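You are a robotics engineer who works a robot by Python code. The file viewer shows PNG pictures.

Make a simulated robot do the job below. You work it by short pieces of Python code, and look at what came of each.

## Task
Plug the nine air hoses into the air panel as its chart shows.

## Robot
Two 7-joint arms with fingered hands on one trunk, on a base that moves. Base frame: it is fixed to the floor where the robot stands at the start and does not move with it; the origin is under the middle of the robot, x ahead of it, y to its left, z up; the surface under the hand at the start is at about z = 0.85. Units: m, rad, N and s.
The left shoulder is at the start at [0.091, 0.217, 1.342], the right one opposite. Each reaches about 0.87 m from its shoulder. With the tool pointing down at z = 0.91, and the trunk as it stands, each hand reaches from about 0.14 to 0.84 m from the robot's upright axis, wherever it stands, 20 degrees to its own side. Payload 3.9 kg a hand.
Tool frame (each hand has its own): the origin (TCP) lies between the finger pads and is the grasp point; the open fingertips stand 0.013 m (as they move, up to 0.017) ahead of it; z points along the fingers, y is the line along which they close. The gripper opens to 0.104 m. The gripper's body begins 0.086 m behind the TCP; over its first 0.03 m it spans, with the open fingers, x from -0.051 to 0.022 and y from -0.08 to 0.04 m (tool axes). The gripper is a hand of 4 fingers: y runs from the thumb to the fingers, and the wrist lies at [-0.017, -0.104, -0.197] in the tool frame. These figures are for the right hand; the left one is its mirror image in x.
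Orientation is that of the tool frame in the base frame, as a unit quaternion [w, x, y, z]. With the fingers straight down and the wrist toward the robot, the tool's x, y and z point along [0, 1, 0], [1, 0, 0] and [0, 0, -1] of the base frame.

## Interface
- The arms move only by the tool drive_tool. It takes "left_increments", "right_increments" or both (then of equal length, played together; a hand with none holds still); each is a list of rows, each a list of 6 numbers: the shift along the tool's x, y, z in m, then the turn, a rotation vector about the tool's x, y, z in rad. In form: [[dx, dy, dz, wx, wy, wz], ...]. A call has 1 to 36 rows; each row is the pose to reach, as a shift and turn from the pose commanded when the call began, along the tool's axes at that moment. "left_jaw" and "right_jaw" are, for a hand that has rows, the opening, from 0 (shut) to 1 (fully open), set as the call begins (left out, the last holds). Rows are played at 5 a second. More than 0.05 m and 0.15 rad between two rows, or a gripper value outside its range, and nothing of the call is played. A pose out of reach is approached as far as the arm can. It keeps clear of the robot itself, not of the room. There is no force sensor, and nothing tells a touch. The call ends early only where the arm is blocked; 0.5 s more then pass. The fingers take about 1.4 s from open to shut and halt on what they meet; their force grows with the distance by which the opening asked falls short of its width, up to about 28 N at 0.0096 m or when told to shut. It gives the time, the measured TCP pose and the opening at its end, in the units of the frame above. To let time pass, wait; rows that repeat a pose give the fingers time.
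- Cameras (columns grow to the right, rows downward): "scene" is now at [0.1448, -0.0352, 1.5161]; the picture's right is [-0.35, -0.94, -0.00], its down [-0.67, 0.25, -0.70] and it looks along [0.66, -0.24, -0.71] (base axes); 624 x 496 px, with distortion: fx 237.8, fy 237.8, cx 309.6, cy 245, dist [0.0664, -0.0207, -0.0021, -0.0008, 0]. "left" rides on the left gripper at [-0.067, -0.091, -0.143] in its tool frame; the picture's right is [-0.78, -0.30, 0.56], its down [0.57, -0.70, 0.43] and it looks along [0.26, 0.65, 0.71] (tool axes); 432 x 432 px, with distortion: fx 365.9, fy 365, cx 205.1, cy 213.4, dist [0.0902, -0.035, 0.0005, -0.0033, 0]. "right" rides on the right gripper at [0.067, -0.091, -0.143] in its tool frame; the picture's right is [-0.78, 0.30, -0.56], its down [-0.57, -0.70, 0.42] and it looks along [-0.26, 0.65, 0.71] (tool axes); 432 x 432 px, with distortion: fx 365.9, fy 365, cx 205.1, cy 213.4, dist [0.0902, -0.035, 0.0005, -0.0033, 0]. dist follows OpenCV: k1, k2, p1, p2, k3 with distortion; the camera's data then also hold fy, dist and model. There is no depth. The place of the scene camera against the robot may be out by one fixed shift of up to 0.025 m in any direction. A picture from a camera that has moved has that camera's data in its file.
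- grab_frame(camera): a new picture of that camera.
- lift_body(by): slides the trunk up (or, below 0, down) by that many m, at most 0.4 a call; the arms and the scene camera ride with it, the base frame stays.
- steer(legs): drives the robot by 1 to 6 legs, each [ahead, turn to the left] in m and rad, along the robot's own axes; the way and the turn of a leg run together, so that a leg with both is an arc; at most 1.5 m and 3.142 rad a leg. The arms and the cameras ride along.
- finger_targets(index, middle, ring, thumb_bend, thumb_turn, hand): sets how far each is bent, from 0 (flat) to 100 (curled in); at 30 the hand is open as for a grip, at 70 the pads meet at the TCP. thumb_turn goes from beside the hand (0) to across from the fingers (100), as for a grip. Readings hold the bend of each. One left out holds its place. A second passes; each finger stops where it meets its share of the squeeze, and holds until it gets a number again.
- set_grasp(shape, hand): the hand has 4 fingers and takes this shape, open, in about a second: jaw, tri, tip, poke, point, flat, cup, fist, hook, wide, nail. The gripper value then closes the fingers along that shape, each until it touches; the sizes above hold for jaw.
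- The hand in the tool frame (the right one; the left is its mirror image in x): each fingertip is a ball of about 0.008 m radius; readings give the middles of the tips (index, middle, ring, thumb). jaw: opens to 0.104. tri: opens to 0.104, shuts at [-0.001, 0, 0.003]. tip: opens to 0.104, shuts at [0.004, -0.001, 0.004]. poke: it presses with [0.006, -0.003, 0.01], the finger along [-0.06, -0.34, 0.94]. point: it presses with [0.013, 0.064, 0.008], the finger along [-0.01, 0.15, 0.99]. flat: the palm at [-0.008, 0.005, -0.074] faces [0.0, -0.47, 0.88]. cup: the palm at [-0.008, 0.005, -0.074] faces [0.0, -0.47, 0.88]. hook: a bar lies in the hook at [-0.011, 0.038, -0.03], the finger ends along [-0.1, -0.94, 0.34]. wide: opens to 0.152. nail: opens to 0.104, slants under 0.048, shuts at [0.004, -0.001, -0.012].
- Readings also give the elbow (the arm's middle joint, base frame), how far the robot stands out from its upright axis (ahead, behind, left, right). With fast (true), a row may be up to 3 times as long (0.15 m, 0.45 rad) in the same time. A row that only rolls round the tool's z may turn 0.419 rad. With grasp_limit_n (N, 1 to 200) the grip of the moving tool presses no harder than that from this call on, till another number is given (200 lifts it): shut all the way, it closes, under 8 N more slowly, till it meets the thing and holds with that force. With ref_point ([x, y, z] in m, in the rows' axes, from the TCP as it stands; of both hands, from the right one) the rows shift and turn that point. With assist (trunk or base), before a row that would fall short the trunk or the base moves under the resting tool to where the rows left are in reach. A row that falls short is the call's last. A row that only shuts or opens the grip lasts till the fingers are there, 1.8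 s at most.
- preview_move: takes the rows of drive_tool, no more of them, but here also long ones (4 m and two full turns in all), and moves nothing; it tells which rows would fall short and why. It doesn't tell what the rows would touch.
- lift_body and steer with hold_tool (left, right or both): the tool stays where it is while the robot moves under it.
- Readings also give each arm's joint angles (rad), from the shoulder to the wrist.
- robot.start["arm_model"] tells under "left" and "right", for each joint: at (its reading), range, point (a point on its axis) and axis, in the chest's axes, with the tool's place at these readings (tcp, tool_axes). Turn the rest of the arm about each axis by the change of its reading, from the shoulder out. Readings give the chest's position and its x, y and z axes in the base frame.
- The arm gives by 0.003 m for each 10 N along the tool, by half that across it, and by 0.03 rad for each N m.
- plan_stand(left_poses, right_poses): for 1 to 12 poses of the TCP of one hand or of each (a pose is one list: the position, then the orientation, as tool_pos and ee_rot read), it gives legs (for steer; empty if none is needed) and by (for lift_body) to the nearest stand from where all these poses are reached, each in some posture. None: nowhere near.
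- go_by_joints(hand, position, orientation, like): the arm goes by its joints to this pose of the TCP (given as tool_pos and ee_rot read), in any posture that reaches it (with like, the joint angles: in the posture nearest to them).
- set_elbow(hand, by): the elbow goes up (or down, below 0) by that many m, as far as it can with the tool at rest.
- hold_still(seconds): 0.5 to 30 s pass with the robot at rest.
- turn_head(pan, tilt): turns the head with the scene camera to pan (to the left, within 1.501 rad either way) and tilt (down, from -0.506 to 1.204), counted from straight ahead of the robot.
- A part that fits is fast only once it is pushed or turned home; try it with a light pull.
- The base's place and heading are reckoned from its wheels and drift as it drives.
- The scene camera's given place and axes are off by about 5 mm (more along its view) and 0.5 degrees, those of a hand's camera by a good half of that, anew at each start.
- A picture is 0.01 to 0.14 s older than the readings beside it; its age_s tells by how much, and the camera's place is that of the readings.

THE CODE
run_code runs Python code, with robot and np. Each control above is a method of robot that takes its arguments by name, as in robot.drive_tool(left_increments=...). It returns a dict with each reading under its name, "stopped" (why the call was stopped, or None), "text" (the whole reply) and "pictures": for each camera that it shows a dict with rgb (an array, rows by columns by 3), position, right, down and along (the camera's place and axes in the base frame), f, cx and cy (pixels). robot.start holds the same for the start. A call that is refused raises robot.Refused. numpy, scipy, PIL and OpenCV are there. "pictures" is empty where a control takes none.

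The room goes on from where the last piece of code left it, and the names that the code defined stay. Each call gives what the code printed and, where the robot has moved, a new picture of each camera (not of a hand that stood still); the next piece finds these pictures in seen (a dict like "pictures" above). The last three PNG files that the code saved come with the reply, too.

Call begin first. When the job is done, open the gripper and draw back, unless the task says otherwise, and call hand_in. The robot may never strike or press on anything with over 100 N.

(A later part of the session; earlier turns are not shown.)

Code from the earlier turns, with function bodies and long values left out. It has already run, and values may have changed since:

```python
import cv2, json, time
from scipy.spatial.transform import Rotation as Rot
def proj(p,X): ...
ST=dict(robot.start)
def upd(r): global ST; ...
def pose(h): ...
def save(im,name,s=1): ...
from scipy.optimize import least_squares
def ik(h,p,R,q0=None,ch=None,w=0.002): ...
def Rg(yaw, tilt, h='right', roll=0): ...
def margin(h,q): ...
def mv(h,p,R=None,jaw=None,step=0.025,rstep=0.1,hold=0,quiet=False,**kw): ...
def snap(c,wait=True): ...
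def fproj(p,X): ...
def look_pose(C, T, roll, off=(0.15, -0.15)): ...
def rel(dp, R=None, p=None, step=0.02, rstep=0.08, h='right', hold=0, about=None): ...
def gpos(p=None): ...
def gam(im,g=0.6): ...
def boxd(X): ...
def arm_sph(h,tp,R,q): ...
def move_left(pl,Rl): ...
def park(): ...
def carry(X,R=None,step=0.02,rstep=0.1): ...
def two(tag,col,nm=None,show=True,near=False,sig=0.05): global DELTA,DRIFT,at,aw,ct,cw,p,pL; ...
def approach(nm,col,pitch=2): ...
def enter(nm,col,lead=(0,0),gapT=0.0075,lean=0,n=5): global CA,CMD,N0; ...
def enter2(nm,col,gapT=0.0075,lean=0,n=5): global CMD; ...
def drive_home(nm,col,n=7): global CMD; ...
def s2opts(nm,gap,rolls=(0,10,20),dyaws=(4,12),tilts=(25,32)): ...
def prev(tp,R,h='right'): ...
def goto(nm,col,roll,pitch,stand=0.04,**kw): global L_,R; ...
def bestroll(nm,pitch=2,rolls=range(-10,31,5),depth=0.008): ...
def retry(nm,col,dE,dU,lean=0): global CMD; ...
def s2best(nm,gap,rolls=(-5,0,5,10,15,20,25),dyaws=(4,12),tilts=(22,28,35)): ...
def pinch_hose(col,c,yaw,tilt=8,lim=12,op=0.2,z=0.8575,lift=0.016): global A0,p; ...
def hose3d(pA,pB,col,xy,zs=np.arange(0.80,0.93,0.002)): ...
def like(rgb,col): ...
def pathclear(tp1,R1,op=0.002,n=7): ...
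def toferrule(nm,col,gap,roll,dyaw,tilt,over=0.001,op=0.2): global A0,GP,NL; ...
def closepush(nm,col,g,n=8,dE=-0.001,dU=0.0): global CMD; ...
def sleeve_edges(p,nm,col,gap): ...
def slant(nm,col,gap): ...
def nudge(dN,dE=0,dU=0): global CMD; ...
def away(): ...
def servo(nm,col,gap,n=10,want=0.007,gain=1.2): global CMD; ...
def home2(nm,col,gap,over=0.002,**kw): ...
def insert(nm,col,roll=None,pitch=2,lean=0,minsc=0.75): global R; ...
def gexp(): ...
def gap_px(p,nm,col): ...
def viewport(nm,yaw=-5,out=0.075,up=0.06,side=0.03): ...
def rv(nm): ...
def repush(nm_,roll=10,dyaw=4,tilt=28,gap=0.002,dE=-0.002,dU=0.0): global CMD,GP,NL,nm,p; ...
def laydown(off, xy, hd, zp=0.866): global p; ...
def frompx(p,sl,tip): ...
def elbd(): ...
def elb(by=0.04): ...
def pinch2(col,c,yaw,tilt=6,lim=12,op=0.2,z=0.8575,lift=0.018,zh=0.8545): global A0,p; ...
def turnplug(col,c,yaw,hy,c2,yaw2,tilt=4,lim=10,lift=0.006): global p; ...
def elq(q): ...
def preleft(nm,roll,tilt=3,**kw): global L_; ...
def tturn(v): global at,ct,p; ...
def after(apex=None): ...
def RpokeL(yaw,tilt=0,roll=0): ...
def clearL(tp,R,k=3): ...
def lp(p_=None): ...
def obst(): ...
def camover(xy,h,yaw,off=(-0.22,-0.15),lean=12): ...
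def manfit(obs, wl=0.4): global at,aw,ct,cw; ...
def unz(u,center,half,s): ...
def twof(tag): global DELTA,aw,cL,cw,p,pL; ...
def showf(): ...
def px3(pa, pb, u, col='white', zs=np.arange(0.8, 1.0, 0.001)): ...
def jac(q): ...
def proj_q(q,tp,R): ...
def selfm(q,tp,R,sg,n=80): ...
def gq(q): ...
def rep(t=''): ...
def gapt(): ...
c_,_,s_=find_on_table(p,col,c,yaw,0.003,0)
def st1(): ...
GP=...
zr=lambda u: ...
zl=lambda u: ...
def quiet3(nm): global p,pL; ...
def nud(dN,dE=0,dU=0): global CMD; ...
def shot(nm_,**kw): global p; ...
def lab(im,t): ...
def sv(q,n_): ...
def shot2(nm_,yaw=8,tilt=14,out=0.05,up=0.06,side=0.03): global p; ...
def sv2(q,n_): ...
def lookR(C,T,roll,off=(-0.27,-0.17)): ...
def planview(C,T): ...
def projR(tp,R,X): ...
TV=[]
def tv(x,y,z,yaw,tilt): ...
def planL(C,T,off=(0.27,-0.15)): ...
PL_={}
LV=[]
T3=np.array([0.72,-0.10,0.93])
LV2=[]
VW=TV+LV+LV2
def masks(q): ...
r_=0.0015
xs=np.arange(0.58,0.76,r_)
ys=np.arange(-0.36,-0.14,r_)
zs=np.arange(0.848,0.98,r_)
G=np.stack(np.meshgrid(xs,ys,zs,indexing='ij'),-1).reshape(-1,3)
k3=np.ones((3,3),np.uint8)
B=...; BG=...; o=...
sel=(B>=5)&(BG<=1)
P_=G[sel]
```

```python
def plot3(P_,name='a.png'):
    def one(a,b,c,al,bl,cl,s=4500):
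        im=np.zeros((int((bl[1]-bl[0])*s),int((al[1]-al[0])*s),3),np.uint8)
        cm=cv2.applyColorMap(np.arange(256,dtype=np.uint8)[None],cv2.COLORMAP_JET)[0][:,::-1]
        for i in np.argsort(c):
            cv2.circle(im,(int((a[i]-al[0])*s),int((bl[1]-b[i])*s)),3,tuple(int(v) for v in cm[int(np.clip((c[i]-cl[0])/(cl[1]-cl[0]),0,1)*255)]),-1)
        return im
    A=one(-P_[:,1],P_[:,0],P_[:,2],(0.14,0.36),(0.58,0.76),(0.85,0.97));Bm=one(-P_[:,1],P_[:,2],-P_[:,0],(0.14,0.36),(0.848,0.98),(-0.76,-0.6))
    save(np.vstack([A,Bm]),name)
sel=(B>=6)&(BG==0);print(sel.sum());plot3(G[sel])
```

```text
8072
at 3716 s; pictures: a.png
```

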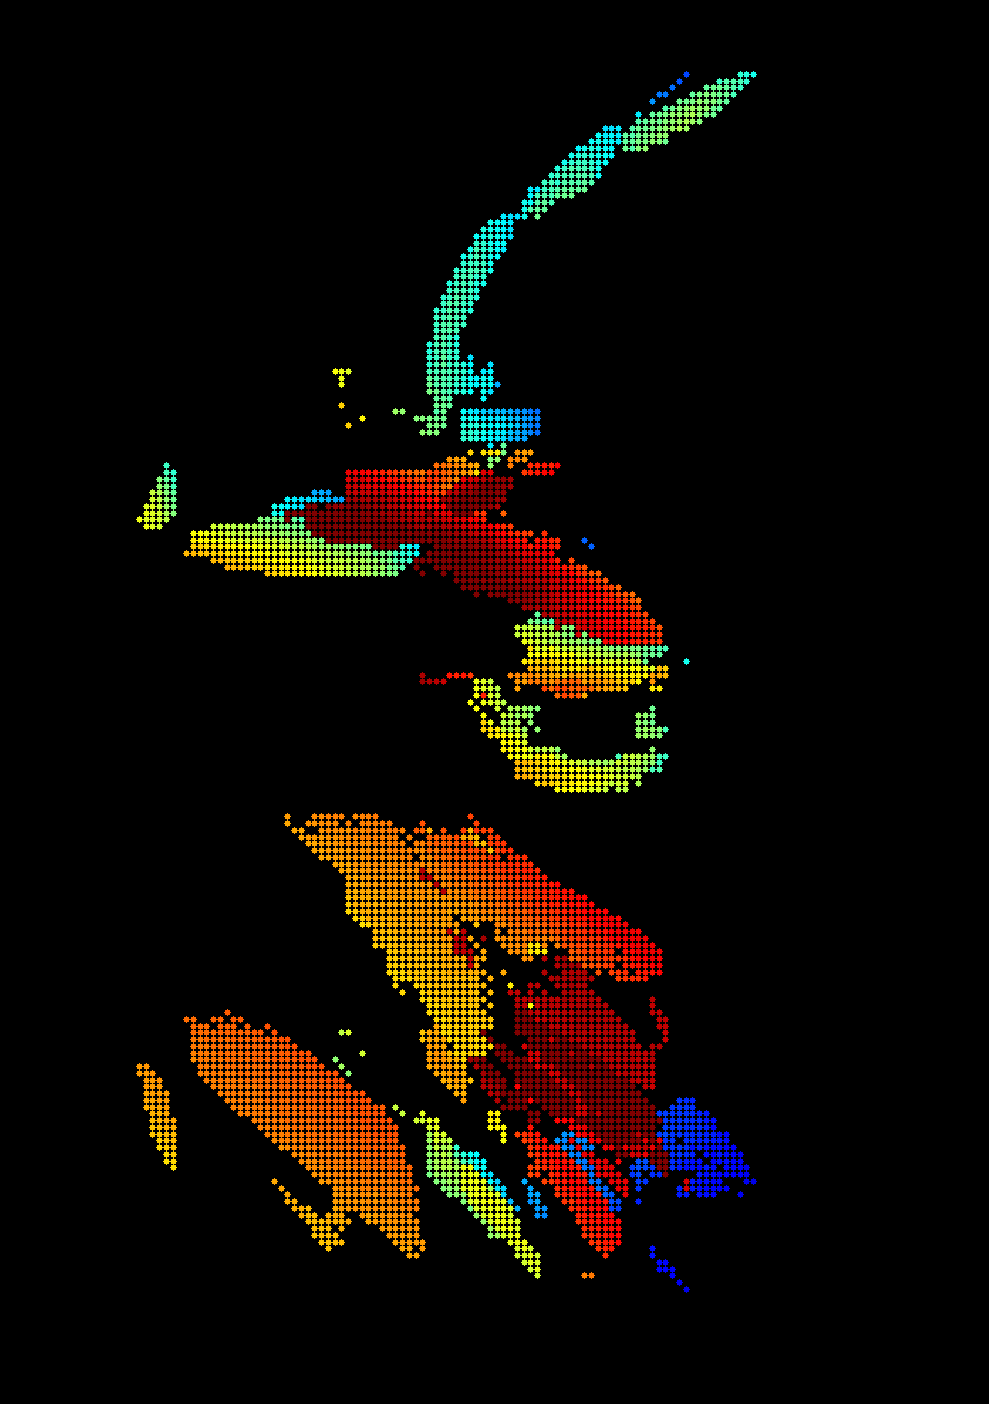

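```python
def hosed(X):
    lo=np.array([0.56,-0.62,0.85]);hi=np.array([0.85,0.0,1.03]);return np.linalg.norm(X-np.clip(X,lo,hi),axis=1)
def planL2(C,T,off=(0.27,-0.15),maxan=110):
    out=[];R0=pose('left')[1];XR,rR=arm_sph('right',*pose('right'),np.array(ST['right_joint angles']))
    for roll in range(-180,180,15):
        tp,R=look_pose(np.array(C,float),T,roll,off);an=np.degrees(Rot.from_matrix(R0.T@R).magnitude())
        if an>maxan: continue
        q,e=ik('left',tp,R,q0=np.array(ST['left_joint angles']));m=margin('left',q)
        X,r=arm_sph('left',tp,R,q);zc=(X[:,2]-r).min();bc=(boxd(X)-r).min();hc=(hosed(X)-r).min();c3=(np.linalg.norm(X[:,None]-XR,axis=2)-r[:,None]-rR).min()
        if e<0.002 and m>0.2 and zc>0.92 and bc>0.04 and hc>0.02 and c3>0.04: out.append((an,roll,round(m,2),round(zc,3),round(hc,3),tp,R,q))
    out.sort(key=lambda t:t[0])
    for o in out[:2]: print('  ',np.round(o[0]),o[1:5],o[5].round(3),o[7].round(2))
    return out[0] if out else None
T4=np.array([0.655,-0.265,0.905])
for C in [(0.40,-0.2,1.06),(0.42,-0.12,1.05),(0.48,-0.03,1.05),(0.44,-0.22,1.14),(0.55,-0.22,1.22),(0.64,-0.2,1.24),(0.45,-0.3,1.15)]:
    print(C);PL_[C]=planL2(C,T4)
```

```text
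(0.4, -0.2, 1.06)
(0.42, -0.12, 1.05)
(0.48, -0.03, 1.05)
   58.0 (-165, np.float64(0.24), np.float64(0.967), np.float64(0.02)) [ 0.534 -0.201  1.019] [-0.43 -0.16 -0.59  1.64 -2.58  0.33 -0.61]
   72.0 (-150, np.float64(0.28), np.float64(0.946), np.float64(0.027)) [ 0.522 -0.201  1.004] [-0.42 -0.12 -0.6   1.58 -2.44  0.28 -0.97]
(0.44, -0.22, 1.14)
(0.55, -0.22, 1.22)
   46.0 (135, np.float64(0.25), np.float64(1.083), np.float64(0.053)) [ 0.671 -0.259  1.09 ] [ 1.61 -0.15 -1.55  0.52 -1.72  1.13  2.29]
   52.0 (-150, np.float64(0.24), np.float64(1.063), np.float64(0.033)) [ 0.601 -0.317  1.075] [ 1.61 -0.16 -1.6   0.8  -1.8   1.08  1.31]
(0.64, -0.2, 1.24)
   45.0 (150, np.float64(0.3), np.float64(1.087), np.float64(0.057)) [ 0.656 -0.305  1.092] [ 1.57 -0.1  -1.53  0.56 -1.43  1.1   0.96]
   56.0 (165, np.float64(0.39), np.float64(1.085), np.float64(0.055)) [ 0.637 -0.305  1.091] [ 1.55 -0.01 -1.53  0.75 -1.47  1.08  0.81]
(0.45, -0.3, 1.15)
at 3716 s; pictures: none, as the robot has not moved
```

```python
LV3=[]
def lshot():
    q=snap('left',False);q['rgb']=np.mean([q['rgb']]+[snap('left',False)['rgb'] for _ in range(5)],0).astype(np.uint8);return q
def crop(q,X,half=55,s=7,flip=True):
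    c=np.round(proj(q,X)).astype(int);M=np.array([[s,0,-(c[0]-half-.5)*s-.5],[0,s,-(c[1]-half-.5)*s-.5]],float)
    im=gam(cv2.warpAffine(q['rgb'],M,(2*half*s,2*half*s),flags=cv2.INTER_CUBIC),0.8)
    return im[::-1,::-1] if flip else im
for C in [(0.55,-0.22,1.22),(0.64,-0.2,1.24)]:
    o=planL2(C,T4);move_left(o[5],o[6]);LV3.append(lshot())
save(np.hstack([crop(q,T4) for q in LV3]),'a.png')
```

```text
46.0 (135, np.float64(0.25), np.float64(1.083), np.float64(0.053)) [ 0.671 -0.259  1.09 ] [ 1.61 -0.15 -1.55  0.52 -1.72  1.13  2.29]
   52.0 (-150, np.float64(0.24), np.float64(1.063), np.float64(0.033)) [ 0.601 -0.317  1.075] [ 1.61 -0.16 -1.6   0.8  -1.8   1.08  1.31]
left direct [0.08  0.088 0.189]
   69.0 (150, np.float64(0.3), np.float64(1.087), np.float64(0.057)) [ 0.656 -0.305  1.092] [ 1.56 -0.1  -1.53  0.56 -1.43  1.09  0.96]
   84.0 (165, np.float64(0.39), np.float64(1.085), np.float64(0.055)) [ 0.637 -0.305  1.091] [ 1.55 -0.01 -1.53  0.75 -1.48  1.07  0.81]
left direct [0.083 0.09  0.191]
at 3720 s; pictures: scene, left, a.png
```

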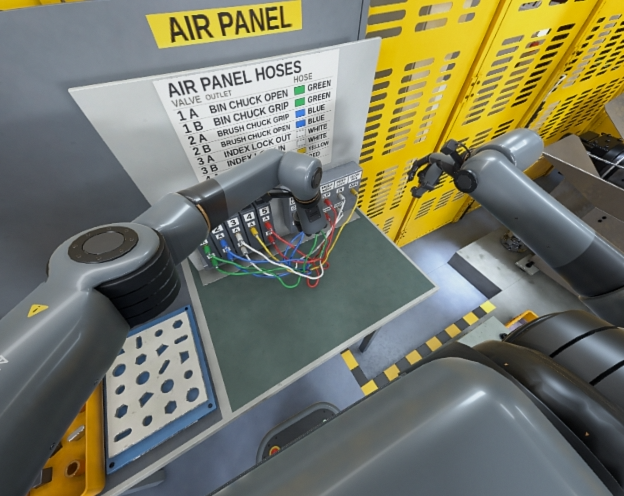

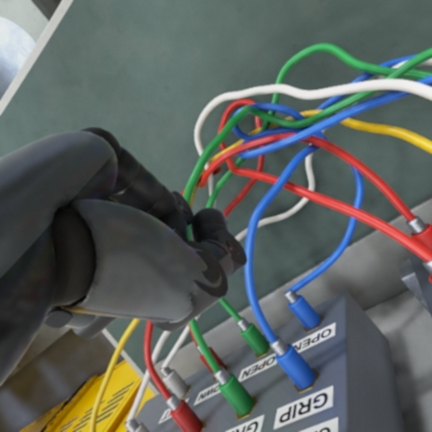

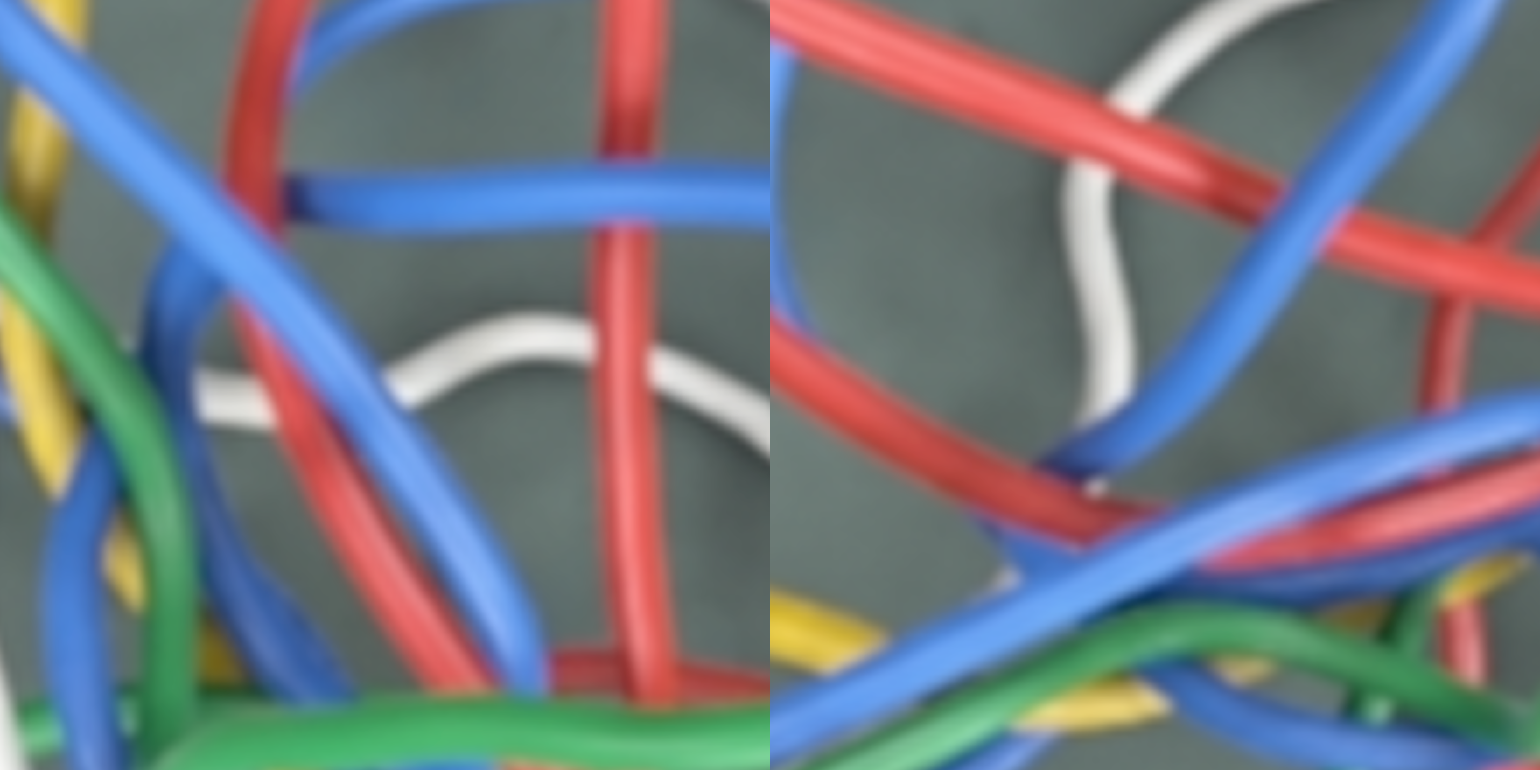

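```python
_=rel(np.array([-0.08,0.1,0.03]),h='left',step=0.03)
for C in [(0.46,-0.03,1.04),(0.47,0.0,1.02),(0.44,-0.05,1.08),(0.5,0.04,1.0),(0.55,0.08,1.0)]:
    print(C);PL_[C]=planL2(C,T4)
def planR2(C,T,off=(-0.3,-0.15)):
    out=[];R0=pose('right')[1]
    for roll in range(-180,180,15):
        tp,R=lookR(C,T,roll,off);an=np.degrees(Rot.from_matrix(R0.T@R).magnitude())
        if an>115: continue
        q,e=ik('right',tp,R,q0=np.array(ST['right_joint angles']));m=margin('right',q)
        X,r=arm_sph('right',tp,R,q);zc=(X[:,2]-r).min();bc=(boxd(X)-r).min();hc=(hosed(X)-r).min()
        if e<0.002 and m>0.2 and zc>0.92 and bc>0.04 and hc>0.02 and q[1]<1.7: out.append((an,roll,round(m,2),round(zc,3),round(hc,3),tp,R,q))
    out.sort(key=lambda t:t[0])
    for o in out[:2]: print('  ',np.round(o[0]),o[1:5],o[5].round(3),o[7].round(2))
    return out[0] if out else None
PR_={}
for C in [(0.38,-0.42,1.08),(0.42,-0.5,1.08),(0.36,-0.33,1.1),(0.48,-0.56,1.12),(0.55,-0.55,1.18),(0.42,-0.4,1.15)]:
    print('R',C);PR_[C]=planR2(C,T4)
```

```text
(0.46, -0.03, 1.04)
(0.47, 0.0, 1.02)
   61.0 (-180, np.float64(0.44), np.float64(0.968), np.float64(0.023)) [ 0.535 -0.17   1.022] [-0.35  0.04 -0.71  1.6  -1.97  0.11 -0.76]
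   65.0 (-165, np.float64(0.81), np.float64(0.947), np.float64(0.032)) [ 0.52  -0.174  1.009] [ 0.18  0.41 -1.29  1.56 -1.35 -0.47 -0.96]
(0.44, -0.05, 1.08)
(0.5, 0.04, 1.0)
   71.0 (-165, np.float64(0.96), np.float64(0.933), np.float64(0.022)) [ 0.526 -0.14   1.002] [ 0.42  0.61 -1.45  1.56 -1.68 -0.48 -0.4 ]
(0.55, 0.08, 1.0)
R (0.38, -0.42, 1.08)
   39.0 (0, np.float64(0.82), np.float64(0.92), np.float64(0.034)) [ 0.478 -0.377  0.932] [-0.33  0.49  0.23  1.69  1.51 -1.02 -0.13]
   43.0 (-15, np.float64(0.83), np.float64(0.937), np.float64(0.021)) [ 0.49  -0.393  0.937] [-0.3   0.52  0.24  1.68  1.5  -1.02 -0.35]
R (0.42, -0.5, 1.08)
   87.0 (75, np.float64(0.76), np.float64(0.927), np.float64(0.078)) [ 0.463 -0.349  0.988] [-0.39  0.61  0.2   1.71  1.79 -1.23  1.14]
   99.0 (90, np.float64(0.7), np.float64(0.946), np.float64(0.08)) [ 0.469 -0.341  1.006] [-0.44  0.6   0.22  1.81  1.78 -1.22  1.45]
R (0.36, -0.33, 1.1)
   25.0 (0, np.float64(0.44), np.float64(0.949), np.float64(0.056)) [ 0.463 -0.337  0.95 ] [-0.59  0.39  0.09  2.07  1.02 -0.72  0.16]
   26.0 (15, np.float64(0.44), np.float64(0.934), np.float64(0.067)) [ 0.456 -0.318  0.945] [-0.63  0.41  0.05  2.08  1.05 -0.67  0.4 ]
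R (0.48, -0.56, 1.12)
   70.0 (45, np.float64(0.56), np.float64(0.946), np.float64(0.03)) [ 0.484 -0.428  0.994] [ 0.03  0.92 -0.05  1.2   1.97 -1.45  0.55]
   78.0 (60, np.float64(0.58), np.float64(0.956), np.float64(0.046)) [ 0.481 -0.415  1.01 ] [-0.07  0.93  0.01  1.35  1.98 -1.43  0.86]
R (0.55, -0.55, 1.18)
   84.0 (75, np.float64(0.58), np.float64(1.02), np.float64(0.023)) [ 0.519 -0.407  1.071] [ 0.06  1.17 -0.16  1.5   2.04 -1.43  1.35]
   94.0 (90, np.float64(0.61), np.float64(1.032), np.float64(0.033)) [ 0.527 -0.396  1.086] [-0.    1.19 -0.11  1.6   2.06 -1.4   1.67]
R (0.42, -0.4, 1.15)
   35.0 (15, np.float64(0.54), np.float64(0.966), np.float64(0.034)) [ 0.477 -0.358  0.982] [-0.42  0.7   0.11  1.97  1.29 -0.99  0.55]
   41.0 (30, np.float64(0.49), np.float64(0.962), np.float64(0.049)) [ 0.469 -0.339  0.985] [-0.47  0.63  0.12  2.02  1.26 -1.01  0.79]
at 3722 s; pictures: scene, left
```

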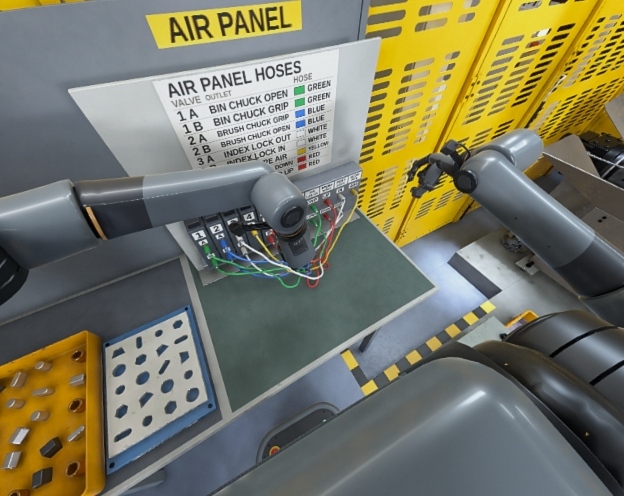

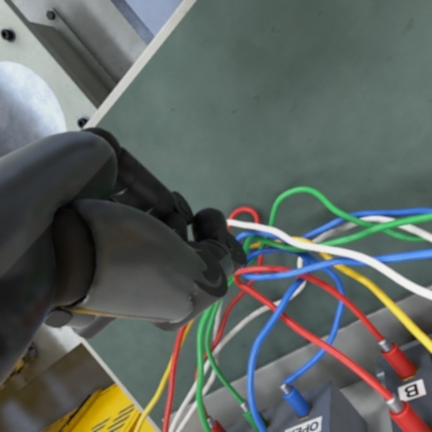

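```python
_=rel(np.array([-0.04,0.18,0.05]),h='left',step=0.03);park()
def ray(q,u):
    f=lambda t:proj(q,np.array([t[0],t[1],0.9]))-u
    o=least_squares(f,[0.6,-0.25]);d=np.r_[o.x,0.9]-q['position'];return q['position'],d/np.linalg.norm(d)
def tri(obs):
    A=np.zeros((3,3));b=np.zeros(3)
    for q,u in obs:
        o,d=ray(q,np.array(u,float));M=np.eye(3)-np.outer(d,d);A+=M;b+=M@o
    return np.linalg.solve(A,b)
print('white apex',tri([(TV[0],(505/3,945/3)),(TV[2],(200/3,1025/3)),(LV[0],(431-762/3,431-1035/3))]).round(3))
print('red apex',tri([(TV[0],(430/3,992/3)),(TV[2],(170/3,1070/3)),(LV[0],(431-650/3,431-1075/3))]).round(3))
print('blue loop2',tri([(TV[0],(445/3,890/3)),(TV[2],(140/3,922/3)),(LV[2],(431-715/3,431-1035/3))]).round(3))
```

```text
left direct [0.179 0.242 0.442]
[-0.36, 1.189, -0.415, 2.053, -0.265, 0.508, -0.691]
white apex [ 0.562 -0.294  0.896]
red apex [ 0.568 -0.279  0.849]
blue loop2 [ 0.588 -0.276  0.912]
at 3727 s; pictures: scene, left
```

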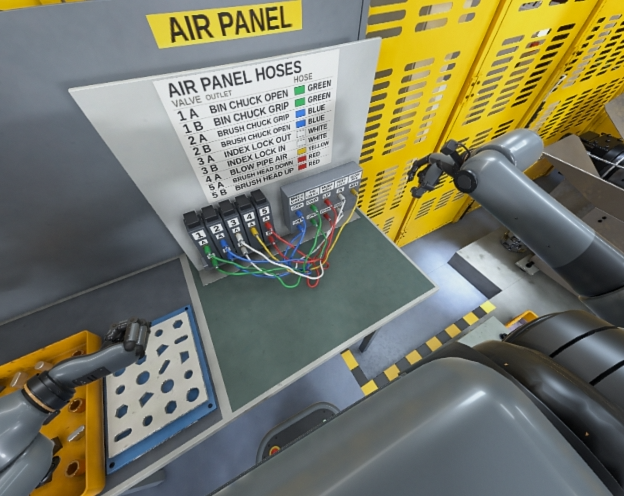

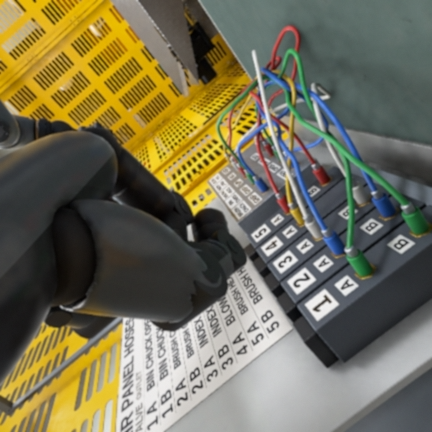

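```python
def rshot():
    q=snap('right');q['rgb']=np.mean([q['rgb']]+[snap('right')['rgb'] for _ in range(5)],0).astype(np.uint8);return q
def rpath_ok(tp,R):
    p0,R0=pose('right');rv_=Rot.from_matrix(R0.T@R).as_rotvec();m=[]
    for t in np.linspace(0,1,9):
        Rt=R0@Rot.from_rotvec(rv_*t).as_matrix();pt=p0+(tp-p0)*t;q,e=ik('right',pt,Rt,q0=np.array(ST['right_joint angles']))
        X,r=arm_sph('right',pt,Rt,q);m.append([(X[:,2]-r).min()-0.85,(hosed(X)-r).min()])
    return np.min(m,0)
RV=[]
for C in [(0.42,-0.4,1.15),(0.48,-0.56,1.12)]:
    o=planR2(C,T4);c_=rpath_ok(o[5],o[6]);print(c_)
    if c_[0]<0.05 or c_[1]<0.01: break
    mv('right',o[5],o[6],step=0.025,rstep=0.1);RV.append(rshot())
save(np.hstack([crop(q,T4,60,6,False) for q in RV]),'a.png')
```

```text
35.0 (15, np.float64(0.54), np.float64(0.966), np.float64(0.034)) [ 0.477 -0.358  0.982] [-0.42  0.7   0.12  1.97  1.3  -0.99  0.54]
   41.0 (30, np.float64(0.49), np.float64(0.962), np.float64(0.049)) [ 0.469 -0.339  0.985] [-0.47  0.63  0.13  2.02  1.26 -1.02  0.79]
[0.1161 0.0328]
   40.0 (45, np.float64(0.55), np.float64(0.946), np.float64(0.03)) [ 0.484 -0.428  0.994] [ 0.03  0.92 -0.05  1.2   1.97 -1.45  0.55]
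   52.0 (60, np.float64(0.58), np.float64(0.956), np.float64(0.046)) [ 0.481 -0.415  1.01 ] [-0.08  0.93  0.01  1.34  1.99 -1.43  0.86]
[0.0958 0.0298]
at 3739 s; pictures: scene, right, a.png
```

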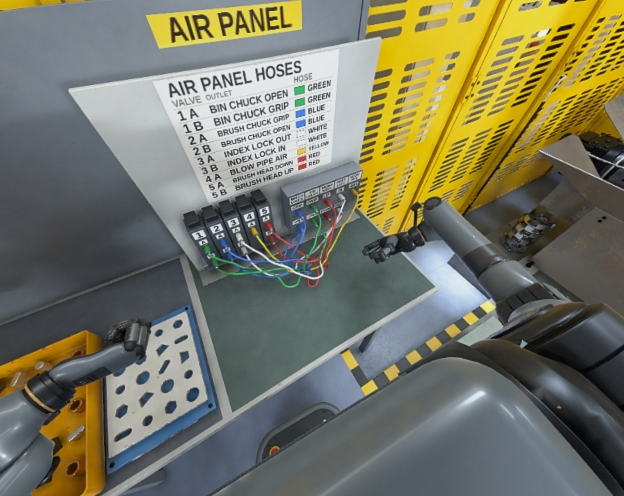

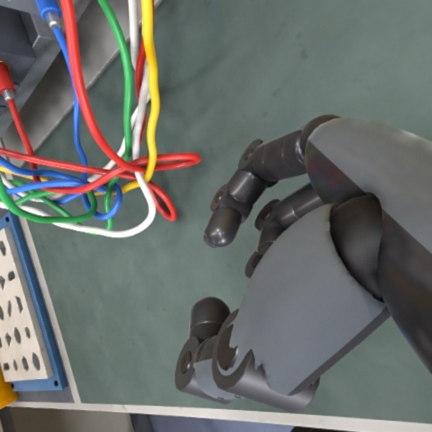

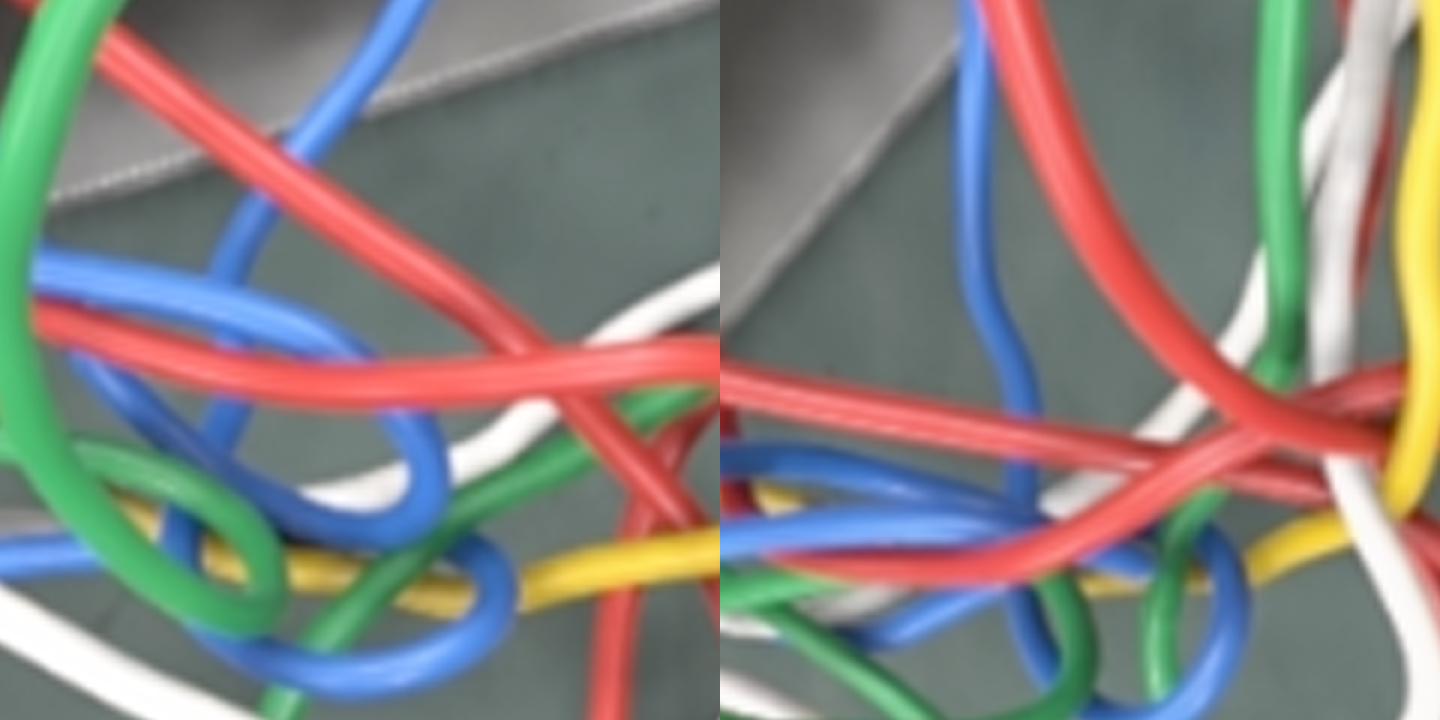

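```python
_=rel(np.array([-0.03,-0.03,0.12]),step=0.025)
_=rel(np.array([0.48,-0.5,1.2])-gpos(),Rg(45,30),about=GP,step=0.03,rstep=0.1)
_=rel(np.array([0.55,0.26,1.19])-pose('left')[0],h='left',step=0.03)
upd(robot.set_grasp(shape='jaw',hand='right'));upd(robot.set_grasp(shape='jaw',hand='left'))
upd(robot.drive_tool(right_increments=[[0]*6]*3,left_increments=[[0]*6]*3,right_jaw=1.0,left_jaw=1.0))
S0=snap('scene');upd(robot.hold_still(seconds=5));S1=snap('scene')
print(ST['left_tool_pos'], ST['right_tool_pos'], ST['left_gripper_width'], ST['right_gripper_width'], ST['stopped'])
a=np.mean([snap('scene')['rgb'] for _ in range(5)],0).astype(np.uint8)
save(cv2.resize(a[50:310,140:390],None,fx=4,fy=4,interpolation=cv2.INTER_CUBIC),'a.png')
d=np.abs(cv2.GaussianBlur(S0['rgb'].astype(float),(0,0),1)-cv2.GaussianBlur(S1['rgb'].astype(float),(0,0),1))[180:300,170:380];print('max change',d.max())
```

```text
[0.5489, 0.2602, 1.1879] [0.4827, -0.5006, 1.1871] 0.1035 0.0951 None
max change 3.893567202361922
at 3761 s; pictures: scene, right, left, a.png
```

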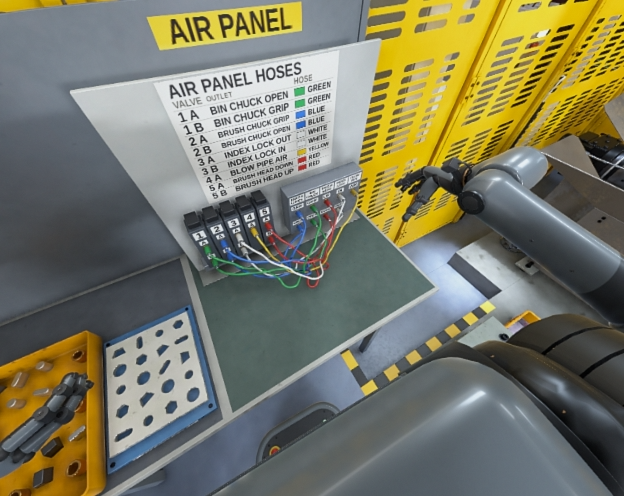

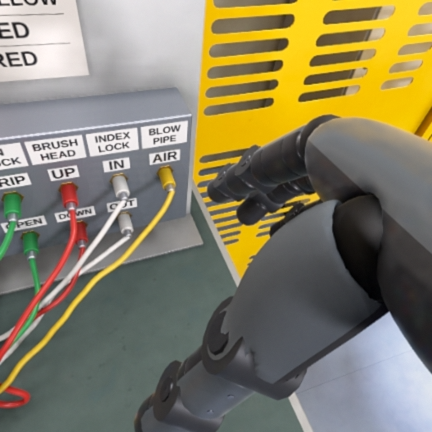

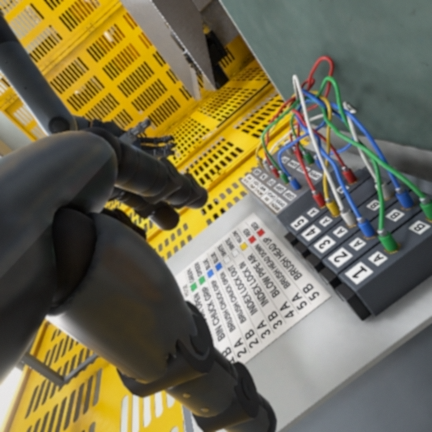

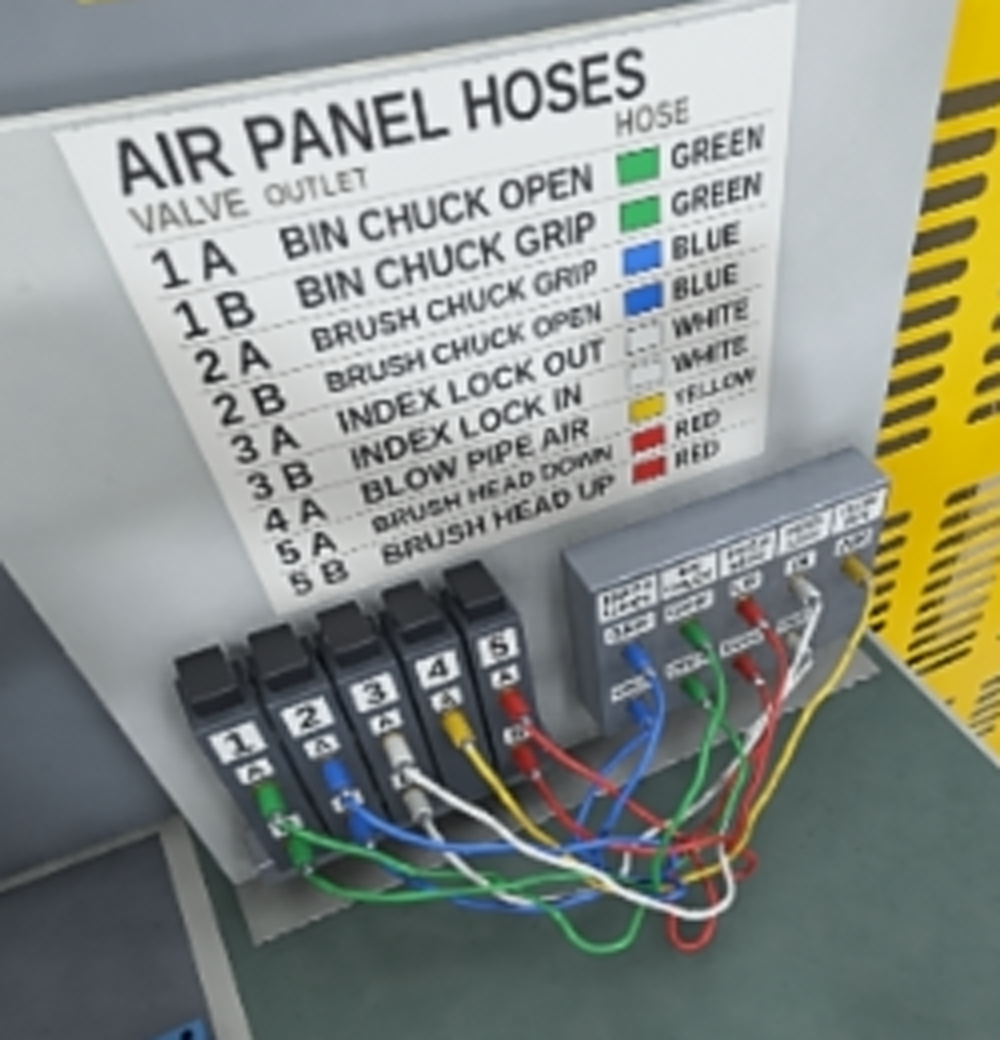

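Request:
hand_in()

```text
Handed in.
```

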